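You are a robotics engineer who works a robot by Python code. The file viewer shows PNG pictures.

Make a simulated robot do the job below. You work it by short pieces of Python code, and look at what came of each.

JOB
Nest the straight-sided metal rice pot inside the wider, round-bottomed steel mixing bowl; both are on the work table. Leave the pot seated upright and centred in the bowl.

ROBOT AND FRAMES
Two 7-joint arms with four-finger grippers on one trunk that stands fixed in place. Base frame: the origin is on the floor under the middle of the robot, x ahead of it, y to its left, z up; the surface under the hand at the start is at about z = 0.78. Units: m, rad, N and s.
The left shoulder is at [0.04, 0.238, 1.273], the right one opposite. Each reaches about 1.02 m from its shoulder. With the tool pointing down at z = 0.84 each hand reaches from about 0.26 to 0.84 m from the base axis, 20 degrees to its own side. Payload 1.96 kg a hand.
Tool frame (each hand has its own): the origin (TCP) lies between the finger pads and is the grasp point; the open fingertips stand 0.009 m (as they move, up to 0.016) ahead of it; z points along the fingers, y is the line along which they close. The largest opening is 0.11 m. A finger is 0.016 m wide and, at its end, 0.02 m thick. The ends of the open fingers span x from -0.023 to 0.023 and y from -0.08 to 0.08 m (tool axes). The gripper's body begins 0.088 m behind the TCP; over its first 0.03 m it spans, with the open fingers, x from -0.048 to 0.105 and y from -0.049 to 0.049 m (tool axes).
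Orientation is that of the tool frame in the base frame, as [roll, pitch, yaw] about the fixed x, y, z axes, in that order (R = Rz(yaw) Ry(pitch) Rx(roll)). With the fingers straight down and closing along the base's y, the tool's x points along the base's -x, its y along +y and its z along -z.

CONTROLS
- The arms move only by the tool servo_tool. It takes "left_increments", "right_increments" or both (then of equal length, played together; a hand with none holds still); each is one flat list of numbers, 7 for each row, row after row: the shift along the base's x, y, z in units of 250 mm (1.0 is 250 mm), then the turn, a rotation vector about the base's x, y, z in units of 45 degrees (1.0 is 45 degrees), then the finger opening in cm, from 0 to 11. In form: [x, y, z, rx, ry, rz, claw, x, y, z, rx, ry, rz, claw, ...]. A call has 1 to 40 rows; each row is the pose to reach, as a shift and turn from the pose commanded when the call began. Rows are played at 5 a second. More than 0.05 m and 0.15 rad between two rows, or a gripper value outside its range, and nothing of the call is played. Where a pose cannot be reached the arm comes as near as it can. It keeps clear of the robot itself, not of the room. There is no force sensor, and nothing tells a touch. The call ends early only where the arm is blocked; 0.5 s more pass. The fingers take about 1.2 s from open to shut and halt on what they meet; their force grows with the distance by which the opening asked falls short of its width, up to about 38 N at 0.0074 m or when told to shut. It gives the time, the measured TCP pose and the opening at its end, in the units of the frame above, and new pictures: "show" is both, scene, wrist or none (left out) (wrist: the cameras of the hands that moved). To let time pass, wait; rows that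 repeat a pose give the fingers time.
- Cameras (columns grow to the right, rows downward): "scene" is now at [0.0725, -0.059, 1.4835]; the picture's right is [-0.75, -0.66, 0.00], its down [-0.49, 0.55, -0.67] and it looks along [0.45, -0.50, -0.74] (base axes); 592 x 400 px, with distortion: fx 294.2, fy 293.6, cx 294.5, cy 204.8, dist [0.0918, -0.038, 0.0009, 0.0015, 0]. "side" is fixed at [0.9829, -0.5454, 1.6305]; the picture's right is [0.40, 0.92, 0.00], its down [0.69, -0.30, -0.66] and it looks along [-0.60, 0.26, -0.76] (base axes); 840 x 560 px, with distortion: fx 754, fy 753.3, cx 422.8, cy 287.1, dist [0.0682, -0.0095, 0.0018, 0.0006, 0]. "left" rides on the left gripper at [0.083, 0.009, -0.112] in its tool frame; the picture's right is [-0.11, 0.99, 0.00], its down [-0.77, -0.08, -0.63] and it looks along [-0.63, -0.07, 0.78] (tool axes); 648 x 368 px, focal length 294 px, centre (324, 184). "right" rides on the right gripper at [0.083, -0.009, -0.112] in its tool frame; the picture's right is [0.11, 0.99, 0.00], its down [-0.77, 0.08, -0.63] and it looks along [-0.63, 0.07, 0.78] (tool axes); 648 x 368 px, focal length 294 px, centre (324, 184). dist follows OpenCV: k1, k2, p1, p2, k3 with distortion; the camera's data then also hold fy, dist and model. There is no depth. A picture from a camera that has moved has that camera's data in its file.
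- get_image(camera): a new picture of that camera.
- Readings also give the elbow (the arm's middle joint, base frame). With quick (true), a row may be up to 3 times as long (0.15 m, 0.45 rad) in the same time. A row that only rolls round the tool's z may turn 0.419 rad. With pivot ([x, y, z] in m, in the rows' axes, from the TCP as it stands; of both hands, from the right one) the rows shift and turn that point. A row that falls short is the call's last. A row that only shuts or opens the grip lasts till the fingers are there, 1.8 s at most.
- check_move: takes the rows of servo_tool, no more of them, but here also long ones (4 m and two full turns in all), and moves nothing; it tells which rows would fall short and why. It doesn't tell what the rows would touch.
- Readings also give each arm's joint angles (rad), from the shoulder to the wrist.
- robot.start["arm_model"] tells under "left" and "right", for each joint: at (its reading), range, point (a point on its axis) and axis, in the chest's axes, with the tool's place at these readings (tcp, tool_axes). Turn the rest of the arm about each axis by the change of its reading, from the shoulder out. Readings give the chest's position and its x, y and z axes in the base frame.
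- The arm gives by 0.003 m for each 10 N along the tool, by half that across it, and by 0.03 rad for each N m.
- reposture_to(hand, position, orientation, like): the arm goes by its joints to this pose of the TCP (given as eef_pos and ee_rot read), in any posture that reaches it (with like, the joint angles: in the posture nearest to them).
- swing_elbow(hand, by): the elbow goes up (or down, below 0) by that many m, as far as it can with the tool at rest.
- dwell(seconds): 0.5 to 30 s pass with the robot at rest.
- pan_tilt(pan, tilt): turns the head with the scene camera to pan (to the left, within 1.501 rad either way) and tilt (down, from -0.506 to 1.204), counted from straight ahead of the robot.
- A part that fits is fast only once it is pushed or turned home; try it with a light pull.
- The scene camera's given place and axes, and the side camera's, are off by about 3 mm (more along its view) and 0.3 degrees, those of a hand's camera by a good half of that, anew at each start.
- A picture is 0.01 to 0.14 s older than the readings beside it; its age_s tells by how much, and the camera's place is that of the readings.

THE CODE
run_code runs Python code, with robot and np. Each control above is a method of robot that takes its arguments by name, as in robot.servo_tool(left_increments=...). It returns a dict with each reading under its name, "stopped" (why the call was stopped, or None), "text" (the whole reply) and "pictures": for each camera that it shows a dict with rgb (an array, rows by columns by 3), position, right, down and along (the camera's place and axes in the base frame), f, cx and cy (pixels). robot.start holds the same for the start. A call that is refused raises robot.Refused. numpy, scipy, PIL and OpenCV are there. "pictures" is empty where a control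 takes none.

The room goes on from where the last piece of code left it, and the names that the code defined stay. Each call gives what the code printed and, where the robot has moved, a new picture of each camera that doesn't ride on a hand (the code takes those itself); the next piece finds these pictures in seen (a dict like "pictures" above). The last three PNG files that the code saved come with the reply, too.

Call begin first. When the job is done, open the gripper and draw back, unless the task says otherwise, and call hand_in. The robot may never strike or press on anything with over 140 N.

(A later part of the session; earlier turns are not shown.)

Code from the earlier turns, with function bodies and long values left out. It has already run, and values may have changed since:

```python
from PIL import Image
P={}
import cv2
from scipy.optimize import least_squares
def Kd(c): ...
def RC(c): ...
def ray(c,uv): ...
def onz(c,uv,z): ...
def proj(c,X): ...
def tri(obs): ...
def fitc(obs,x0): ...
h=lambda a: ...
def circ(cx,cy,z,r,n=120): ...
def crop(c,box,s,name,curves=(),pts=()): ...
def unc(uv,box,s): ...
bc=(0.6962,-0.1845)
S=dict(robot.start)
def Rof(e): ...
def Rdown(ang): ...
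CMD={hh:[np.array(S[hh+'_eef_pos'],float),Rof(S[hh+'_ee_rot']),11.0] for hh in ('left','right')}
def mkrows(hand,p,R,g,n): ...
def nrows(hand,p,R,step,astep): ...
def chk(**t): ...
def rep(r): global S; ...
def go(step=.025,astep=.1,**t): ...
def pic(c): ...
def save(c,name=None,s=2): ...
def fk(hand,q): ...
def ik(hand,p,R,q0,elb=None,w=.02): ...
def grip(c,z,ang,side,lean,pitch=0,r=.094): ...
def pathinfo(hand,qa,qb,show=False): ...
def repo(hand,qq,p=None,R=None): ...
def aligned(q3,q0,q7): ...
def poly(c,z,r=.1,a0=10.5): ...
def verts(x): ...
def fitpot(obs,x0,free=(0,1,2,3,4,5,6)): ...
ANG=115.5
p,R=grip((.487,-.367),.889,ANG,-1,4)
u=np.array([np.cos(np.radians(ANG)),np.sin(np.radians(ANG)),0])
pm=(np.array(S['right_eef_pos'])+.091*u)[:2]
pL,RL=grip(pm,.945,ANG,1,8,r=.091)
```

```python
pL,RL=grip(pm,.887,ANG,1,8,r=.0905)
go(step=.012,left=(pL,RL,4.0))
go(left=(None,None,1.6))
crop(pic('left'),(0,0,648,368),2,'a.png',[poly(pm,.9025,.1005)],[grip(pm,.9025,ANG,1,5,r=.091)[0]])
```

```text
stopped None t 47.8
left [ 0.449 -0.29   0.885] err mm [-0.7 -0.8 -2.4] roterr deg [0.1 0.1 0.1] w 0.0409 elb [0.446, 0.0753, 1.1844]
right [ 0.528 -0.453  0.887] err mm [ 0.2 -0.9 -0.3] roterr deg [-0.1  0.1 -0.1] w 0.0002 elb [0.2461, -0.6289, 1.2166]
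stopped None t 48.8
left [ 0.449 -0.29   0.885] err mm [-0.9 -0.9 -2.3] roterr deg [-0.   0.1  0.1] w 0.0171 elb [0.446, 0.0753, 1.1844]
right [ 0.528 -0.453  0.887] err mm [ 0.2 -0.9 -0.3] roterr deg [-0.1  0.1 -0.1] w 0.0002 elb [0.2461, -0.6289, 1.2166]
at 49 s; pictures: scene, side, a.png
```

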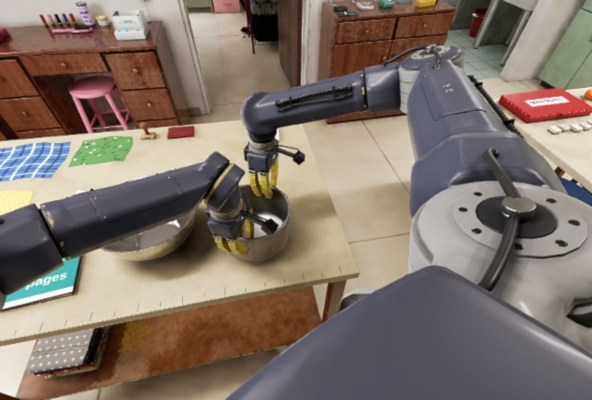

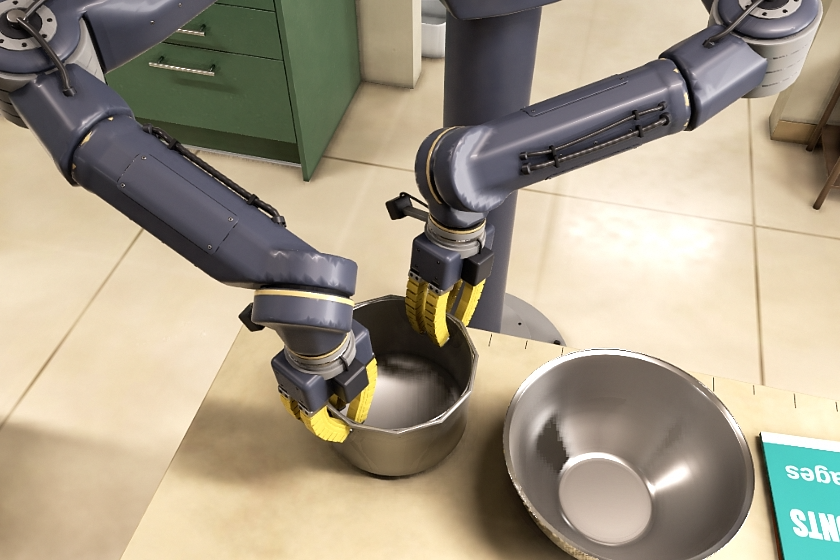

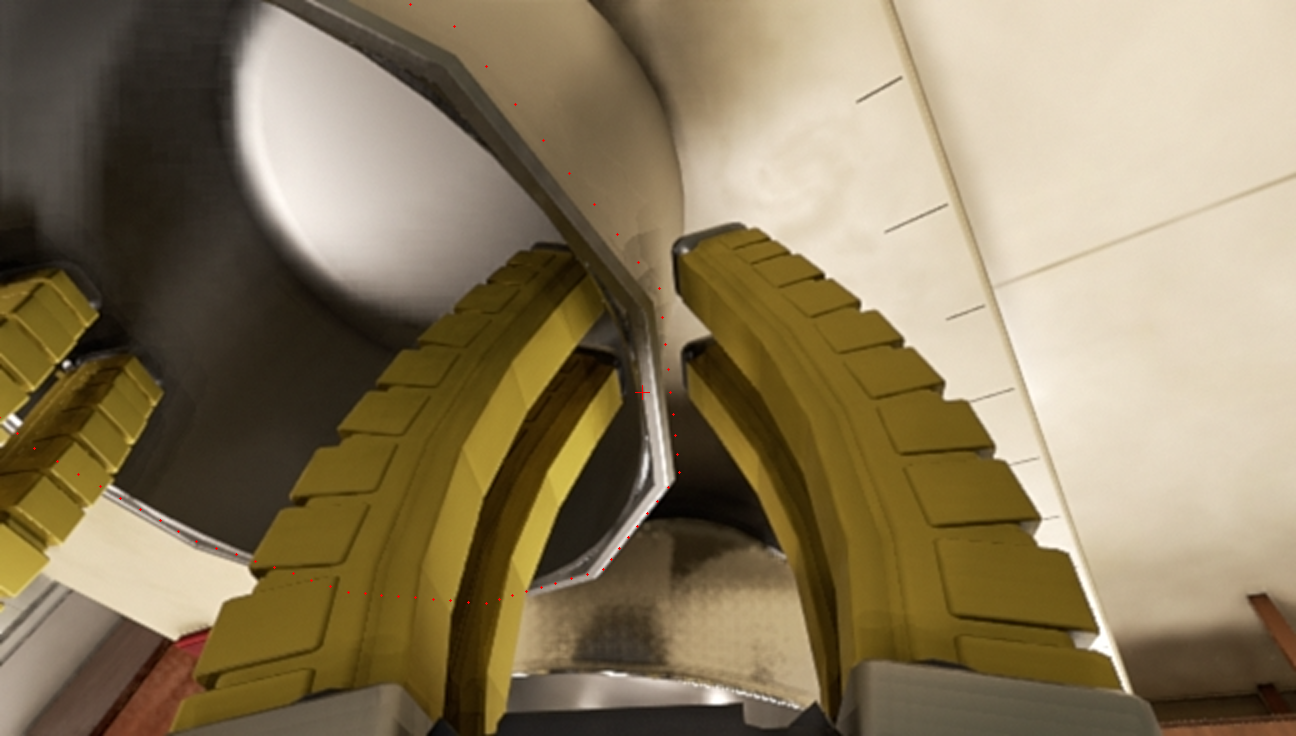

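```python
go(left=(CMD['left'][0]+[.001,.0003,.0015],None,None))
go(left=(None,None,0.0))
rep(robot.dwell(seconds=.5))
G0={hh:(np.array(S[hh+'_eef_pos']),Rof(S[hh+'_ee_rot'])) for hh in CMD};print(G0['left'][0].tolist(),G0['right'][0].tolist())
P['l_grip']=pic('left');P['r_grip']=pic('right');P['s_grip']=pic('side')
def both(d,step=.01,g=None):
    return go(step=step,left=(CMD['left'][0]+d,None,g),right=(CMD['right'][0]+d,None,g))
both(np.array([0,0,.025]),.006)
rep(robot.dwell(seconds=.7))
def pair(name):
    im=np.vstack([np.hstack([P['l_grip']['rgb'],P['r_grip']['rgb']]),np.hstack([pic('left')['rgb'],pic('right')['rgb']])])
    Image.fromarray(im).save(name)
pair('a.png')
crop(pic('side'),(240,250,560,540),4,'b.png')
```

```text
stopped None t 49.3
left [ 0.449 -0.288  0.887] err mm [-1.9  0.5 -1.1] roterr deg [-0.   0.1  0.1] w 0.0171 elb [0.4445, 0.0768, 1.1868]
right [ 0.528 -0.453  0.887] err mm [ 0.2 -0.9 -0.3] roterr deg [-0.1  0.1 -0.1] w 0.0002 elb [0.2461, -0.6289, 1.2166]
stopped None t 50.3
left [ 0.45  -0.289  0.888] err mm [-1.3 -0.5 -0.2] roterr deg [-0.   0.1  0.1] w 0.0003 elb [0.4453, 0.0742, 1.1848]
right [ 0.527 -0.451  0.887] err mm [-0.5  1.   0.4] roterr deg [ 0.1  0.2 -0.1] w 0.0002 elb [0.2476, -0.627, 1.22]
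stopped None t 50.8
left [ 0.45  -0.289  0.888] err mm [-1.3 -0.5 -0.2] roterr deg [-0.   0.1  0.1] w 0.0002 elb [0.4453, 0.0742, 1.1848]
right [ 0.527 -0.451  0.887] err mm [-0.5  1.   0.4] roterr deg [ 0.1  0.2 -0.1] w 0.0002 elb [0.2476, -0.627, 1.22]
[0.4495, -0.2893, 0.8883] [0.527, -0.4508, 0.8874]
stopped None t 52.1
left [ 0.45  -0.289  0.914] err mm [-0.7 -0.3  0.3] roterr deg [ 0.1 -0.1 -0. ] w 0.0002 elb [0.4464, 0.0783, 1.2073]
right [ 0.528 -0.451  0.912] err mm [ 0.3  1.  -0.4] roterr deg [-0.   0.  -0.2] w 0.0002 elb [0.2444, -0.6288, 1.2282]
stopped None t 52.8
left [ 0.45  -0.289  0.913] err mm [-0.6 -0.4  0. ] roterr deg [ 0.1 -0.1 -0. ] w 0.0002 elb [0.4464, 0.0783, 1.2073]
right [ 0.528 -0.451  0.911] err mm [ 0.4  0.9 -0.6] roterr deg [-0.   0.  -0.2] w 0.0002 elb [0.2444, -0.6288, 1.2282]
at 53 s; pictures: scene, side, a.png, b.png
```

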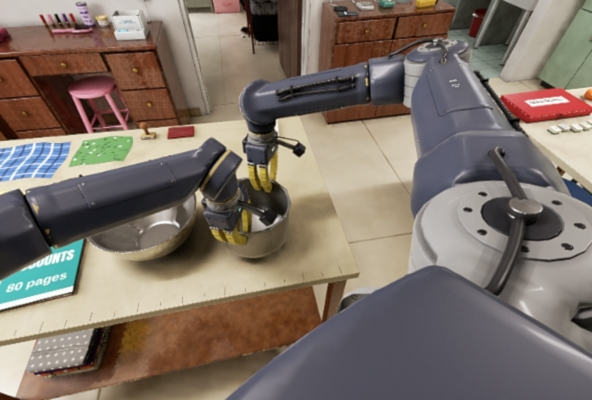

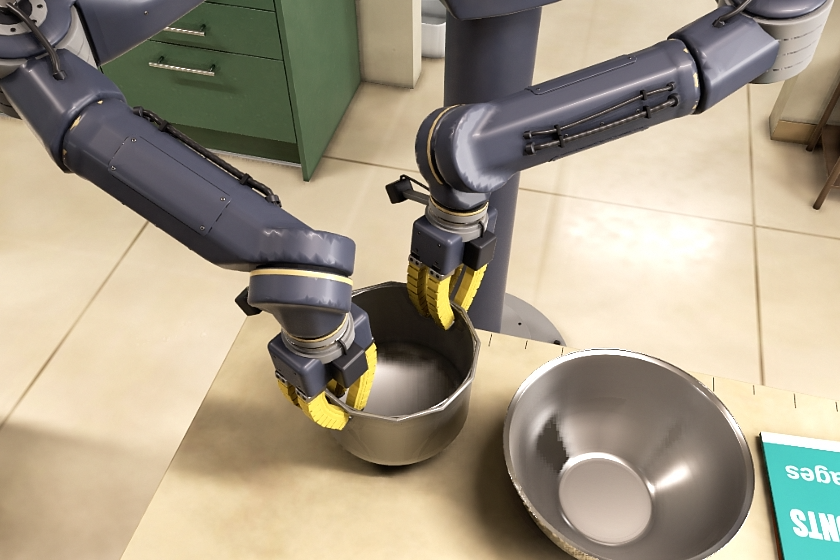

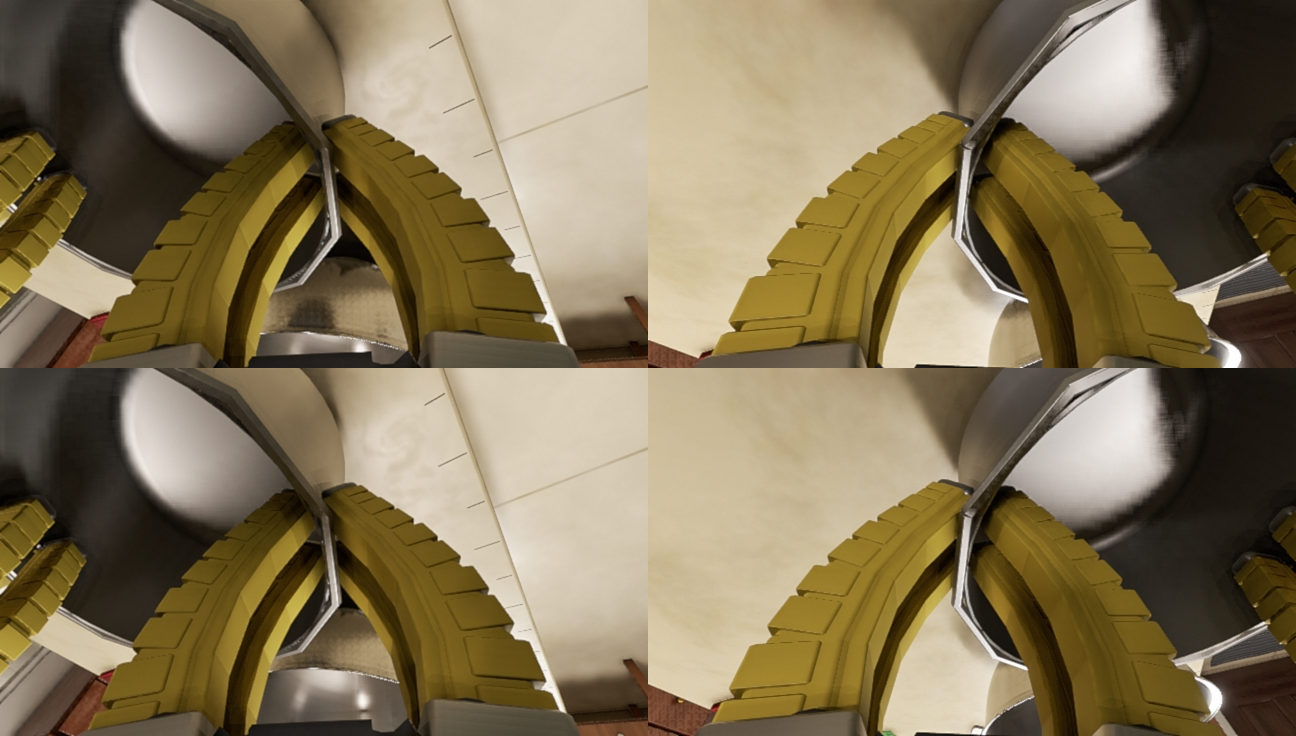

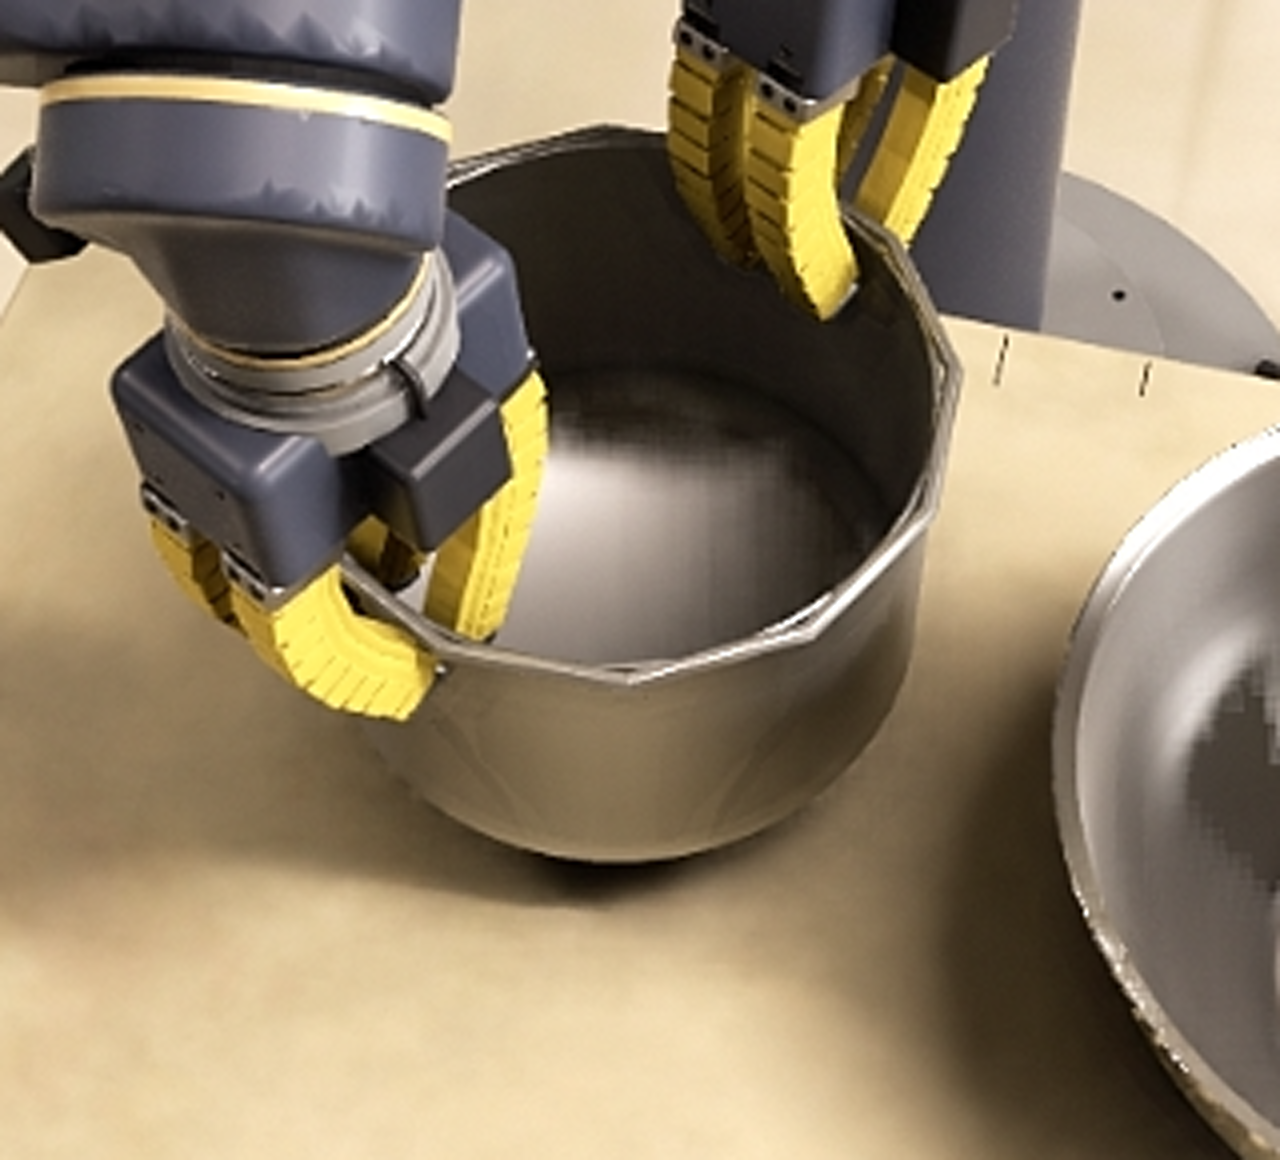

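```python
d=np.array([0,0,1.05-CMD['right'][0][2]])
chk(left=(CMD['left'][0]+d,CMD['left'][1]),right=(CMD['right'][0]+d,CMD['right'][1]))
both(d,.012)
mid=(CMD['left'][0]+CMD['right'][0])/2
d=np.r_[np.array(bc)-mid[:2],0];print(mid,d)
chk(left=(CMD['left'][0]+d,CMD['left'][1]),right=(CMD['right'][0]+d,CMD['right'][1]))
pair('a.png')
```

```text
every row is in reach
stopped None t 55.7
left [ 0.451 -0.288  1.051] err mm [ 0.   0.5 -0.2] roterr deg [ 0.1 -0.1 -0.1] w 0.0002 elb [0.453, 0.0827, 1.3006]
right [ 0.527 -0.451  1.049] err mm [-0.4  0.5 -0.7] roterr deg [ 0.1  0.2 -0.4] w 0.0002 elb [0.2338, -0.637, 1.2783]
[ 0.489 -0.37   1.051] [0.207 0.186 0.   ]
every row is in reach
at 56 s; pictures: scene, side, a.png
```

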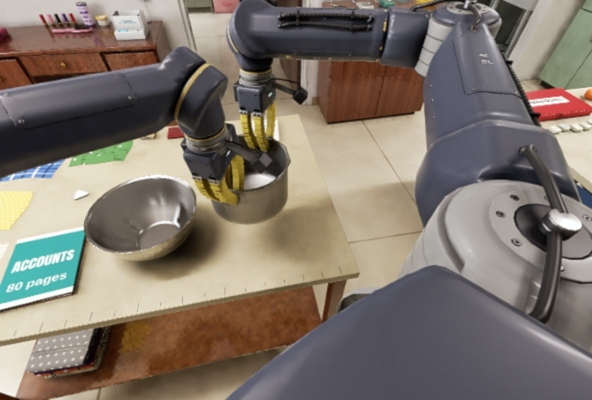

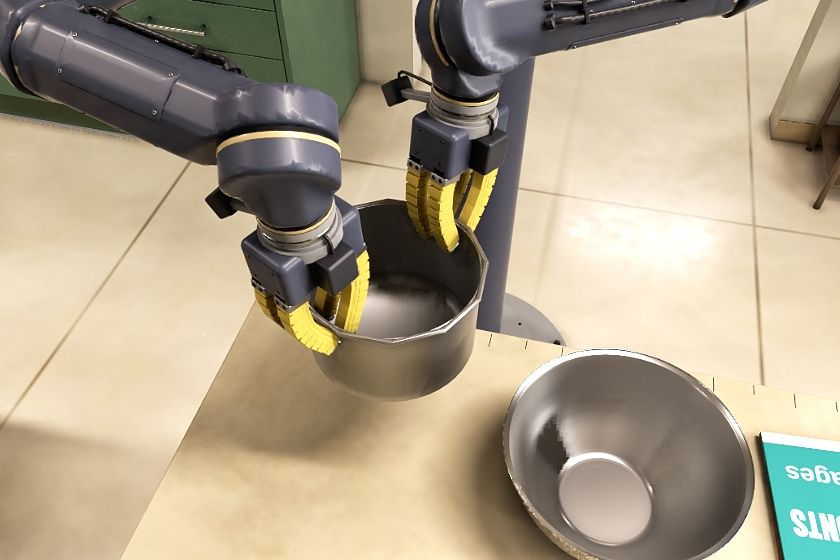

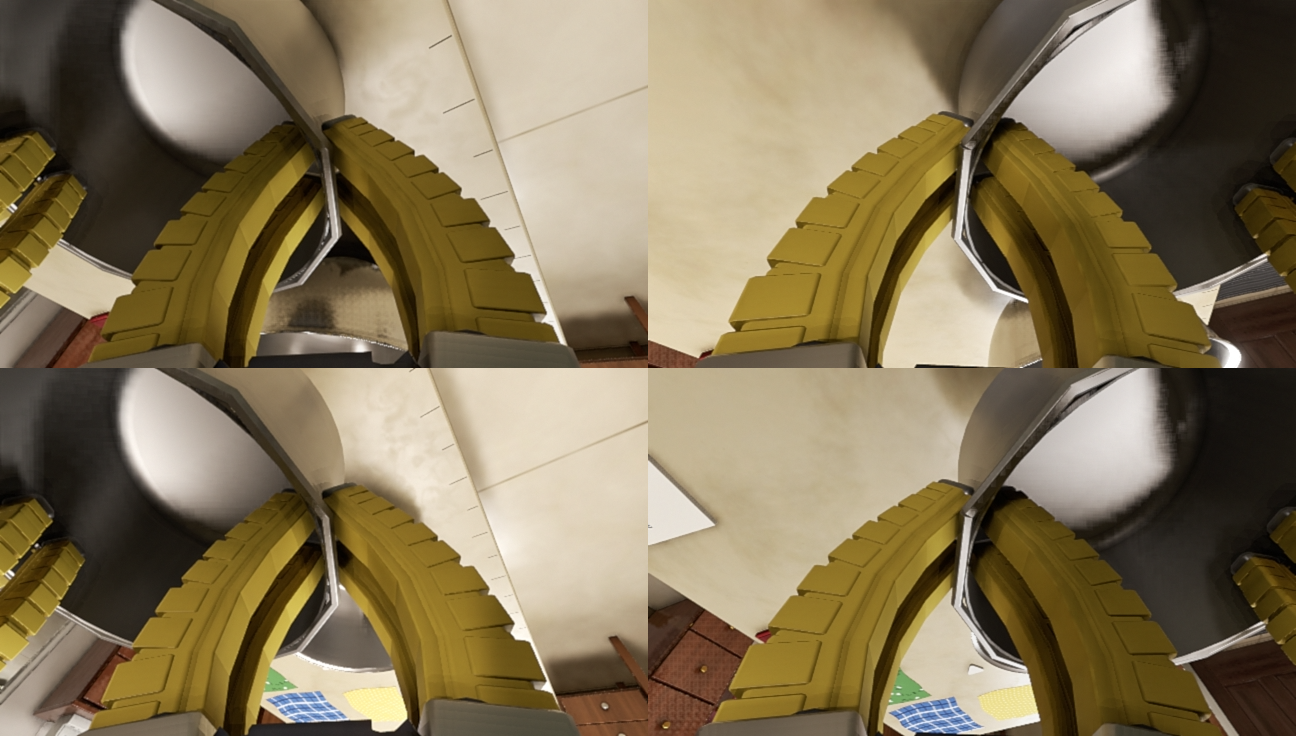

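```python
both(d,.014)
rep(robot.dwell(seconds=.7))
def potnow():
    m=(np.array(S['left_eef_pos'])+np.array(S['right_eef_pos']))/2
    return m[:2],m[2]+.015
c,z=potnow();print(c,z)
crop(pic('side'),(460,180,840,560),3,'b.png',[poly(c,z,.1005),circ(*bc,.903,.13)])
crop(pic('left'),(0,0,648,368),2,'a.png',[poly(c,z,.1005),circ(*bc,.903,.13)])
crop(pic('right'),(0,0,648,368),2,'c.png',[poly(c,z,.1005),circ(*bc,.903,.13)])
```

```text
stopped None t 60.2
left [ 0.655 -0.105  1.051] err mm [-2.7 -1.6 -0.9] roterr deg [0.1 0.  0.1] w 0.0002 elb [0.4832, 0.2308, 1.3003]
right [ 0.734 -0.265  1.051] err mm [-0.9  1.   0.9] roterr deg [ 0.2  0.2 -0.3] w 0.0002 elb [0.4343, -0.4381, 1.2854]
stopped None t 60.9
left [ 0.655 -0.104  1.051] err mm [-2.6 -1.5 -0.9] roterr deg [0.  0.1 0.2] w 0.0002 elb [0.4843, 0.2302, 1.3041]
right [ 0.734 -0.265  1.051] err mm [-0.8  1.2  0.8] roterr deg [ 0.2  0.2 -0.3] w 0.0002 elb [0.436, -0.4375, 1.2848]
[ 0.695 -0.185] 1.0656999999999999
at 61 s; pictures: scene, side, b.png, a.png, c.png
```

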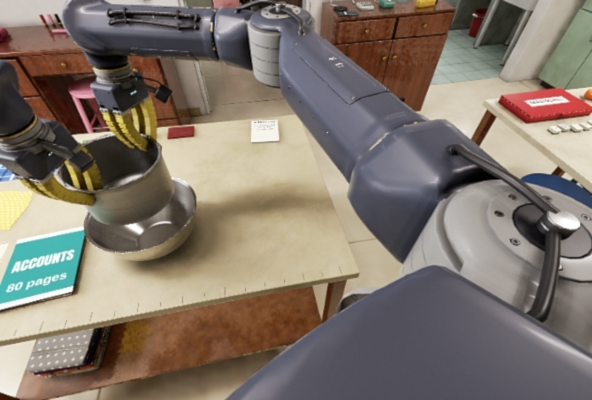

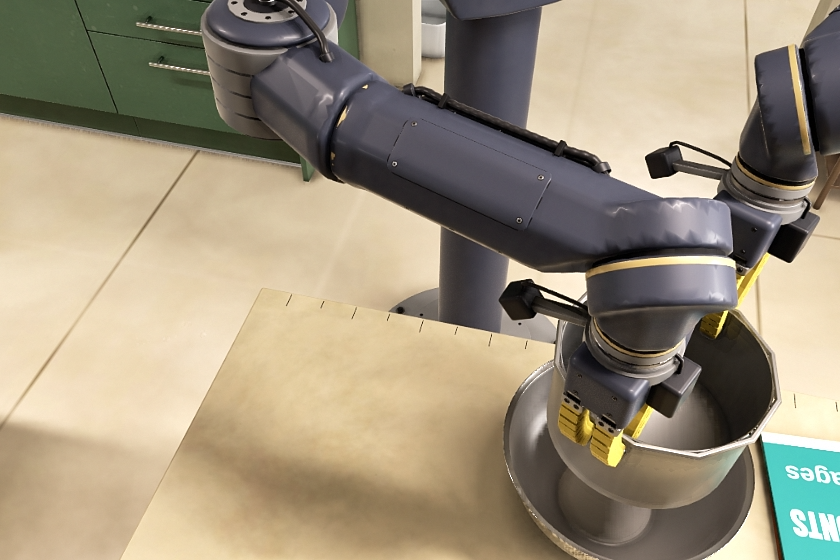

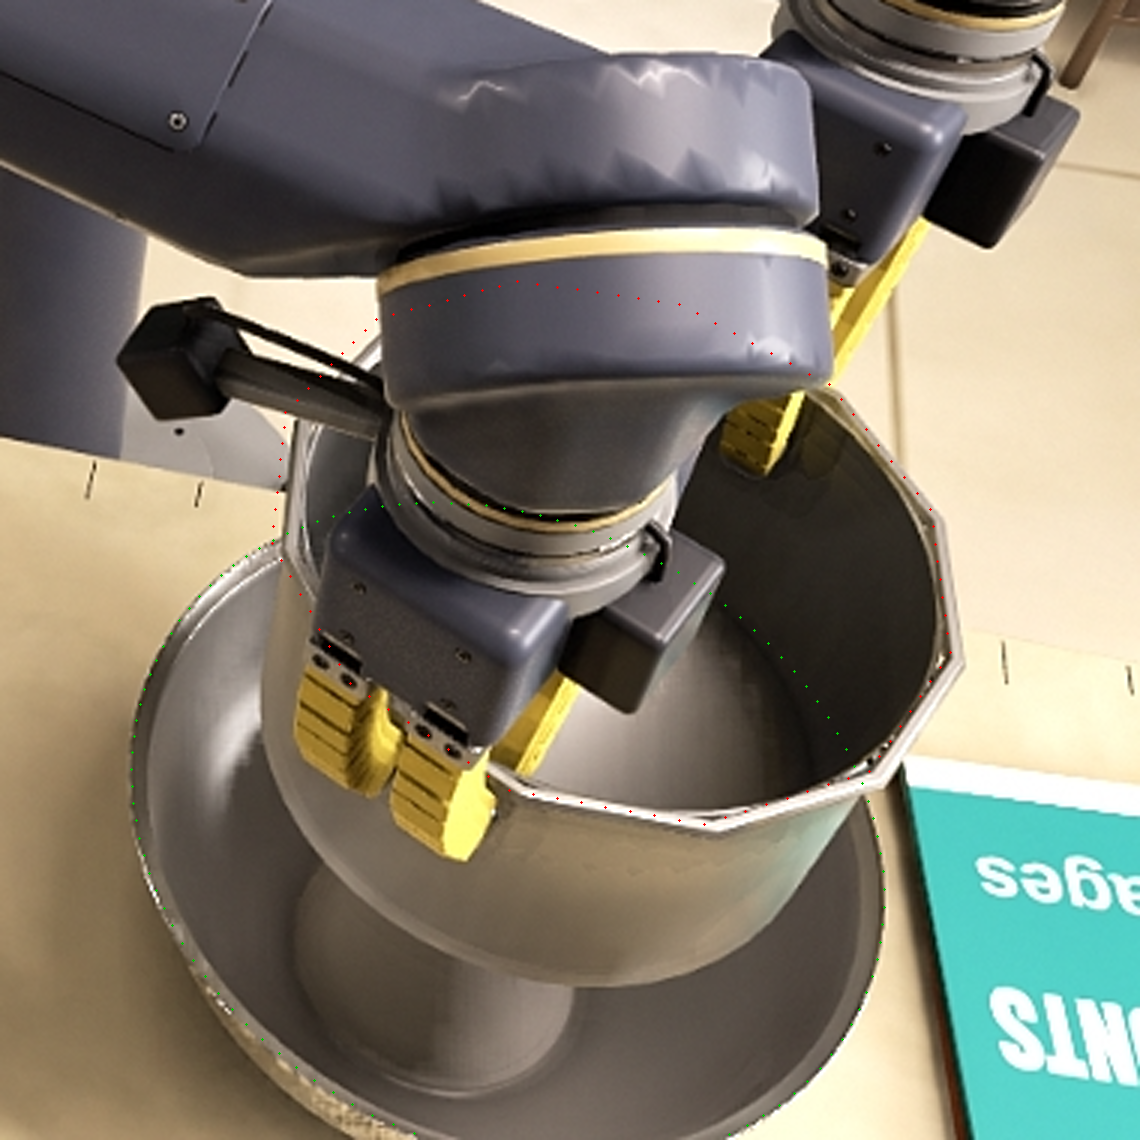

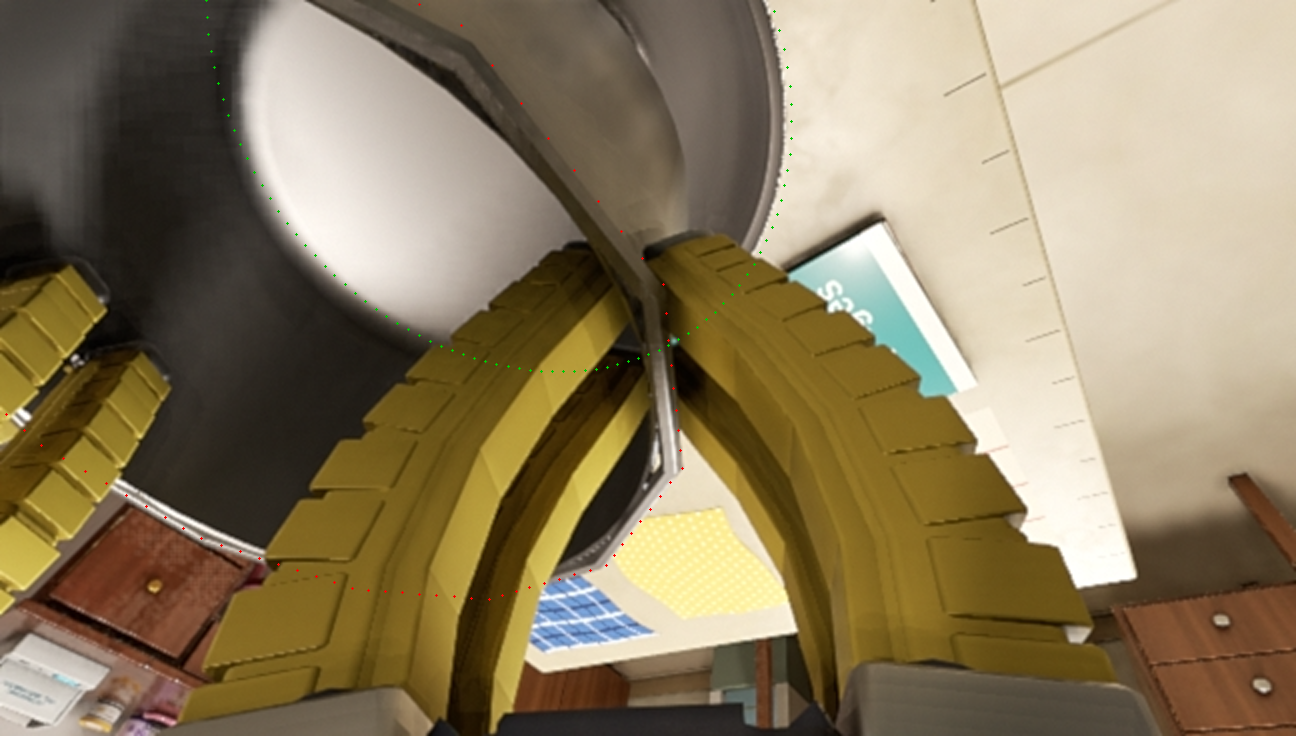

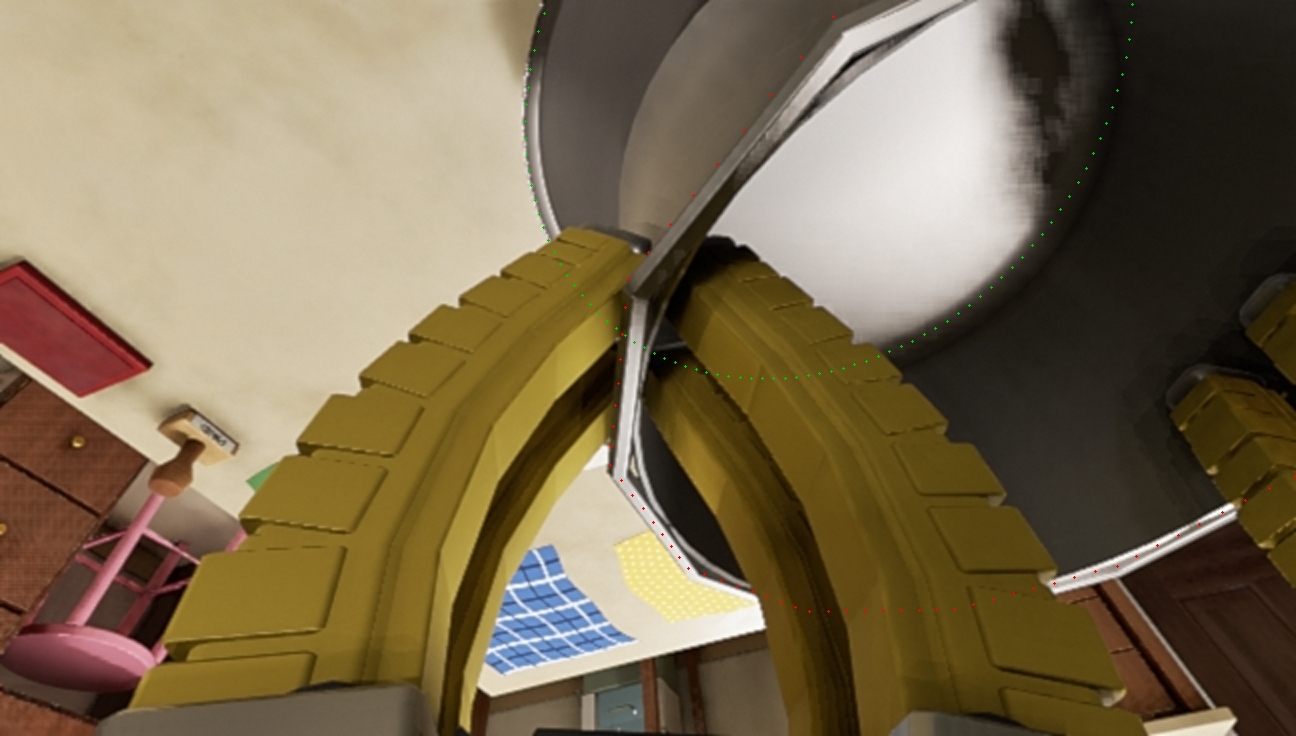

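```python
both(np.array([0,-.001,.942-CMD['right'][0][2]]),.009)
rep(robot.dwell(seconds=.7))
c,z=potnow();print(c,z)
crop(pic('side'),(480,290,780,560),4,'b.png',[poly(c,z,.1005),circ(*bc,.903,.13)])
crop(pic('left'),(0,0,648,368),2,'a.png',[poly(c,z,.1005),circ(*bc,.903,.13)])
crop(pic('right'),(0,0,648,368),2,'c.png',[poly(c,z,.1005),circ(*bc,.903,.13)])
```

```text
stopped None t 63.9
left [ 0.657 -0.104  0.943] err mm [-1.1 -0.4 -0.6] roterr deg [ 0.1  0.  -0.2] w 0.0002 elb [0.4816, 0.2237, 1.2316]
right [ 0.734 -0.266  0.943] err mm [-0.9  0.9  0.6] roterr deg [ 0.2  0.1 -0.4] w 0.0002 elb [0.436, -0.4325, 1.2191]
stopped None t 64.6
left [ 0.657 -0.104  0.943] err mm [-1.  -0.4 -0.6] roterr deg [ 0.1  0.  -0.2] w 0.0002 elb [0.4816, 0.2237, 1.2316]
right [ 0.733 -0.265  0.942] err mm [-1.5  1.7  0.3] roterr deg [ 0.2  0.1 -0.4] w 0.0002 elb [0.436, -0.4325, 1.2191]
[ 0.695 -0.185] 0.9576
at 65 s; pictures: scene, side, b.png, a.png, c.png
```

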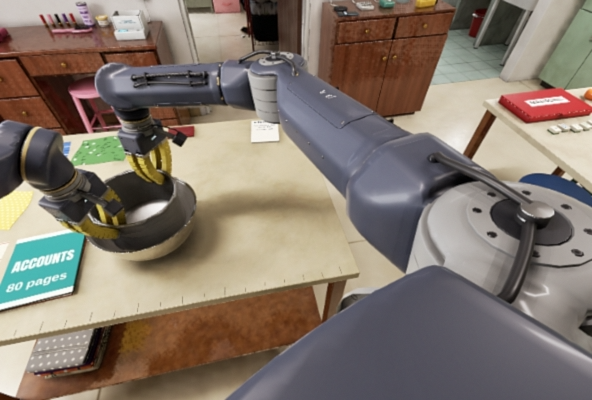

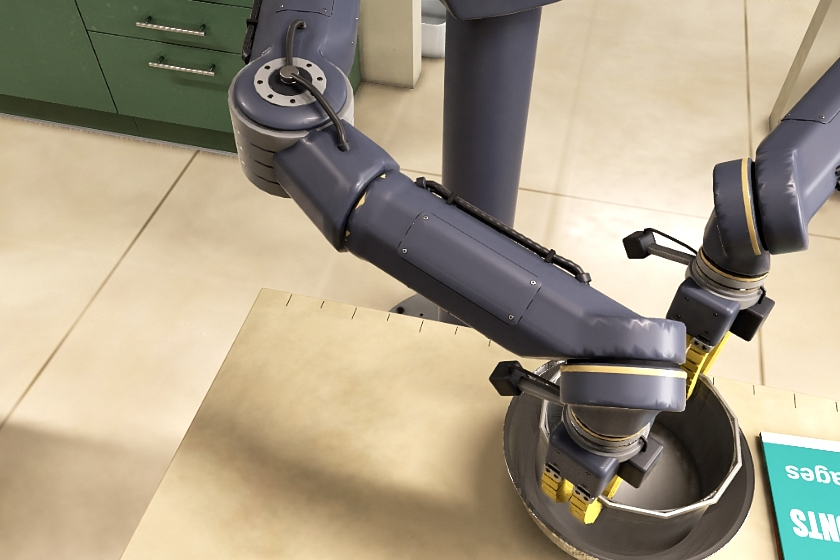

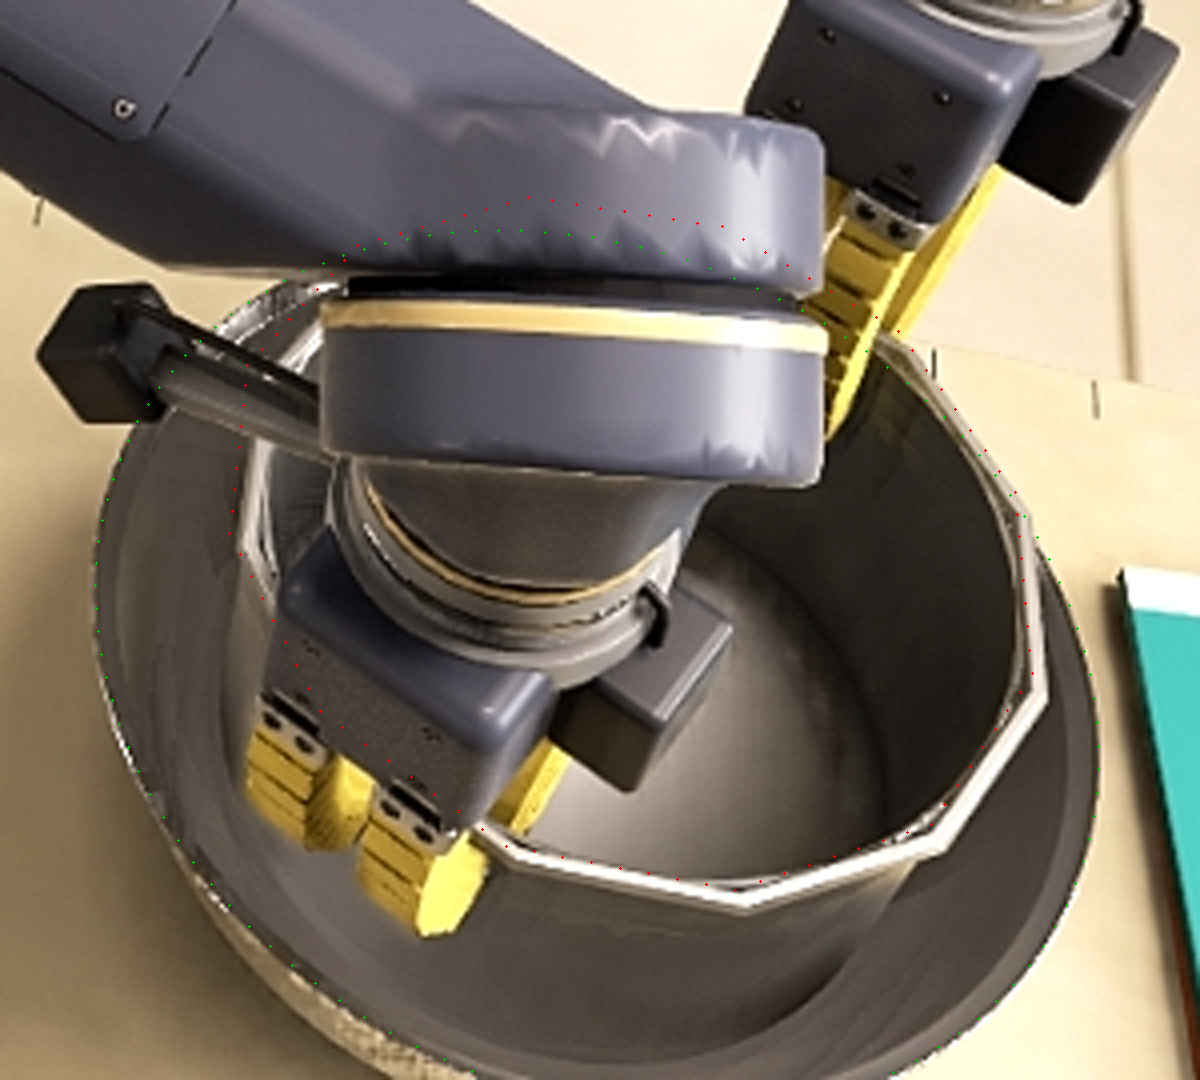

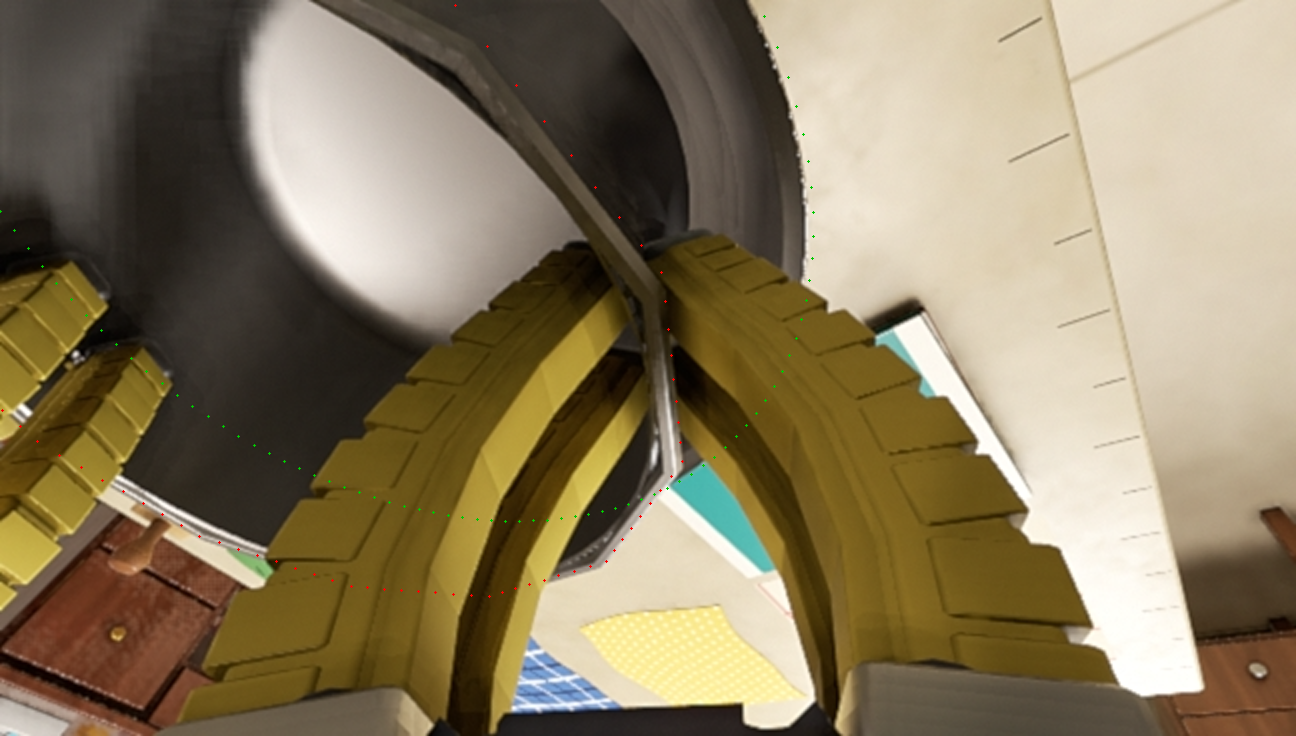

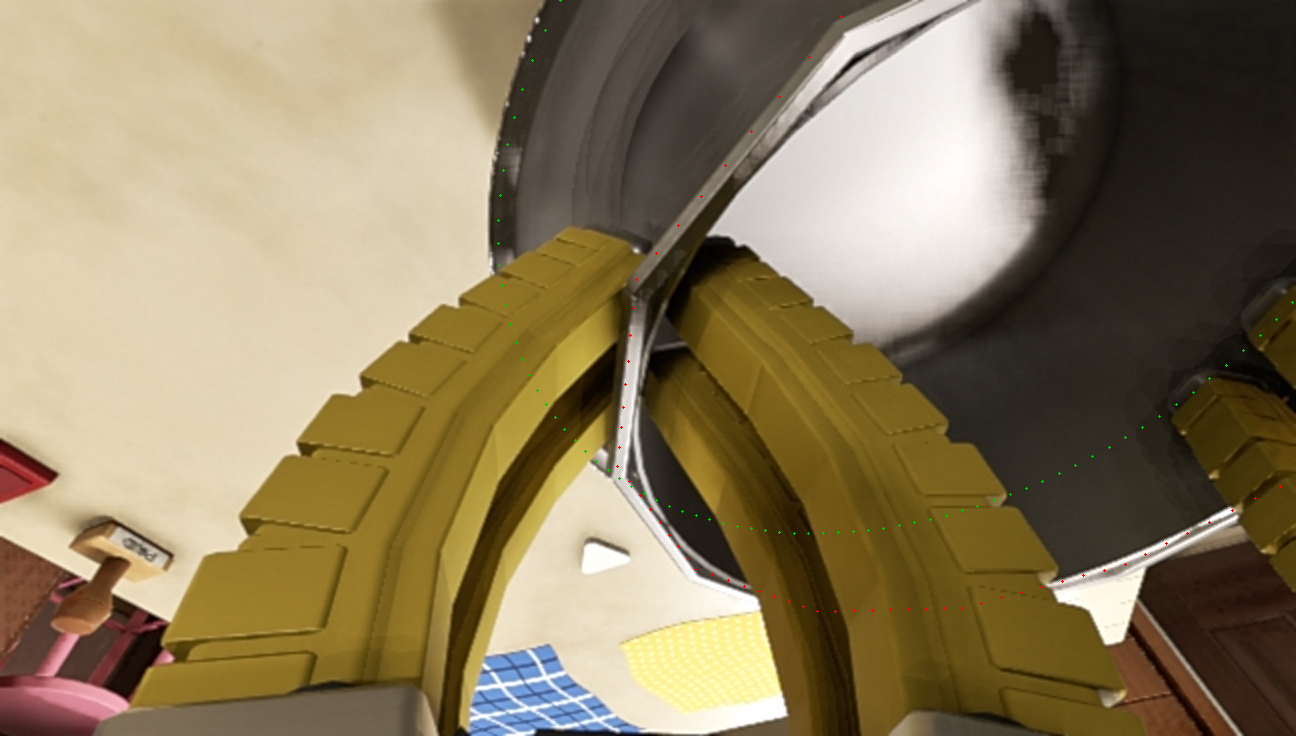

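```python
g=lambda im:cv2.cvtColor(np.ascontiguousarray(im).astype(np.uint8),cv2.COLOR_RGB2GRAY)
A=g(P['s_grip']['rgb']);B=g(P['side']['rgb'])
def diffimg(A,B,name):
    im=np.dstack([A,B,B])[330:560,480:780];Image.fromarray(cv2.resize(im,None,fx=4,fy=4,interpolation=cv2.INTER_CUBIC)).save(name)
diffimg(A,B,'a.png')
vS=unc([(1030,515),(1049,697),(942,853),(746,914),(512,866),(241,551)],(480,290),4)
x0=[*c,z,10.5,0,0,.1008]
fitpot([(P['side'],vS)],x0,(0,1,3));fitpot([(P['side'],vS)],x0,(0,1,2,3));
bL2=h([(750,0),(779,70),(797,140),(805,210),(802,275)]);bR2=h([(543,0),(514,75),(496,150),(489,210),(494,265)])
for cam,uv in((P['left'],bL2),(P['right'],bR2)):
    X=onz(cam,uv,.903);print(np.hypot(X[:,0]-bc[0],X[:,1]-bc[1]).round(4),np.degrees(np.arctan2(X[:,1]-bc[1],X[:,0]-bc[0])).round())
```

```text
fit [0.7009, -0.1852, 0.9576, 9.8754, 0.0, 0.0, 0.1008] rms px 0.5
fit [0.7002, -0.184, 0.9554, 9.8571, 0.0, 0.0, 0.1008] rms px 0.46
[0.129 0.129 0.128 0.128 0.128] [144. 137. 130. 121. 113.]
[0.133 0.133 0.132 0.133 0.132] [-93. -86. -78. -71. -63.]
at 65 s; pictures: a.png
```

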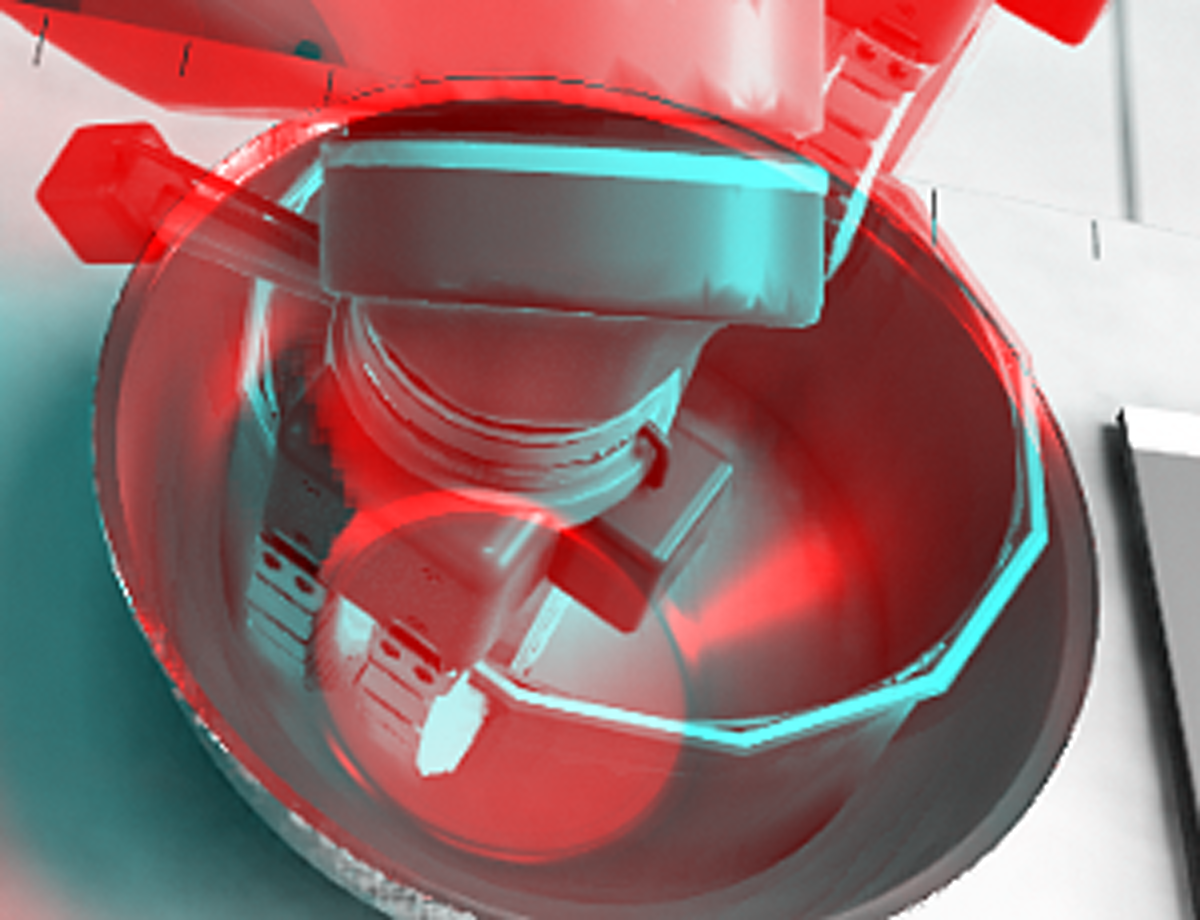

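```python
bS2=unc([(500,71),(300,113),(150,245),(93,440),(112,570),(1099,590),(1070,460),(1000,330),(850,183),(700,108),(1060,775),(960,880)],(480,330),4)
X=onz(P['side'],bS2,.903)
s=least_squares(lambda p:np.hypot(X[:,0]-p[0],X[:,1]-p[1])-p[2],[.7,-.18,.13]);print('bowl side',s.x.round(4).tolist(),(s.fun*1000).round(1))
t=np.array([u[1],-u[0],0])
both(-.0025*t-.0005*u)
HIST=[]
def stepdown(dz):
    both(np.array([0,0,-dz]));r=robot.dwell(seconds=.5)
    global S;S=r
    HIST.append((r['left_eef_pos'],r['right_eef_pos'],pic('side'),pic('left'),pic('right')))
    print('>>',CMD['right'][0][2].round(4),r['left_eef_pos'],r['right_eef_pos'])
def shift(a,b,box):
    x0,y0,x1,y1=box
    A=g(a['rgb'])[y0:y1,x0:x1].astype(np.float32);B=g(b['rgb'])[y0:y1,x0:x1].astype(np.float32)
    return np.round(cv2.phaseCorrelate(A,B,cv2.createHanningWindow(A.shape[::-1],cv2.CV_32F))[0],2)
stepdown(.004);stepdown(.004);stepdown(.004)
for a,b in zip(HIST,HIST[1:]):
    print('bowlL',shift(a[2],b[2],(490,410,522,470)),'bowlR',shift(a[2],b[2],(725,500,757,548)),'inhandL',shift(a[3],b[3],(180,0,260,70)),'inhandR',shift(a[4],b[4],(380,0,470,60)))
diffimg(A,g(P['side']['rgb']),'a.png');pair('b.png')
```

```text
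bowl side [0.6974, -0.186, 0.1305] [ 0.8  0.4 -1.  -0.6  0.7 -0.  -0.9 -0.8  0.3  0.2  1.  -0.1]
stopped None t 65.1
left [ 0.657 -0.106  0.943] err mm [ 1.3 -0.7 -0.9] roterr deg [ 0.   0.  -0.1] w 0.0002 elb [0.4778, 0.2233, 1.2292]
right [ 0.732 -0.267  0.942] err mm [-0.8  1.7  0. ] roterr deg [ 0.2  0.1 -0.4] w 0.0002 elb [0.4351, -0.4364, 1.2183]
stopped None t 65.8
left [ 0.655 -0.106  0.939] err mm [-0.6 -0.6 -0.6] roterr deg [ 0.1  0.1 -0.1] w 0.0002 elb [0.483, 0.2225, 1.2263]
right [ 0.733 -0.268  0.938] err mm [ 0.8  0.2 -0.3] roterr deg [ 0.   0.2 -0.3] w 0.0002 elb [0.4354, -0.4338, 1.2162]
>> 0.938 [0.6553, -0.1057, 0.9388] [0.7333, -0.2681, 0.9377]
stopped None t 66.9
left [ 0.655 -0.105  0.935] err mm [-0.5  0.4  0. ] roterr deg [ 0.   0.  -0.1] w 0.0002 elb [0.4871, 0.2212, 1.2251]
right [ 0.733 -0.267  0.934] err mm [0.3 1.3 0.5] roterr deg [ 0.2  0.1 -0.2] w 0.0002 elb [0.4349, -0.4335, 1.2145]
>> 0.934 [0.6554, -0.1051, 0.9353] [0.7329, -0.2673, 0.9342]
stopped None t 67.9
left [ 0.655 -0.106  0.933] err mm [-0.6 -0.3  1.1] roterr deg [-0.  -0.1 -0. ] w 0.0002 elb [0.4778, 0.2205, 1.2199]
right [ 0.732 -0.268  0.932] err mm [-0.7  0.8  1.6] roterr deg [ 0.2  0.1 -0.1] w 0.0002 elb [0.435, -0.4338, 1.2102]
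>> 0.93 [0.6551, -0.1059, 0.9326] [0.7318, -0.2678, 0.9316]
bowlL [ 0.09 -0.06] bowlR [ 0.12 -0.02] inhandL [-0.08  0.2 ] inhandR [ 0.02 -0.1 ]
bowlL [ 0.   -0.09] bowlR [-0.08  0.04] inhandL [-0.08  0.26] inhandR [-0.41  0.12]
at 68 s; pictures: scene, side, a.png, b.png
```

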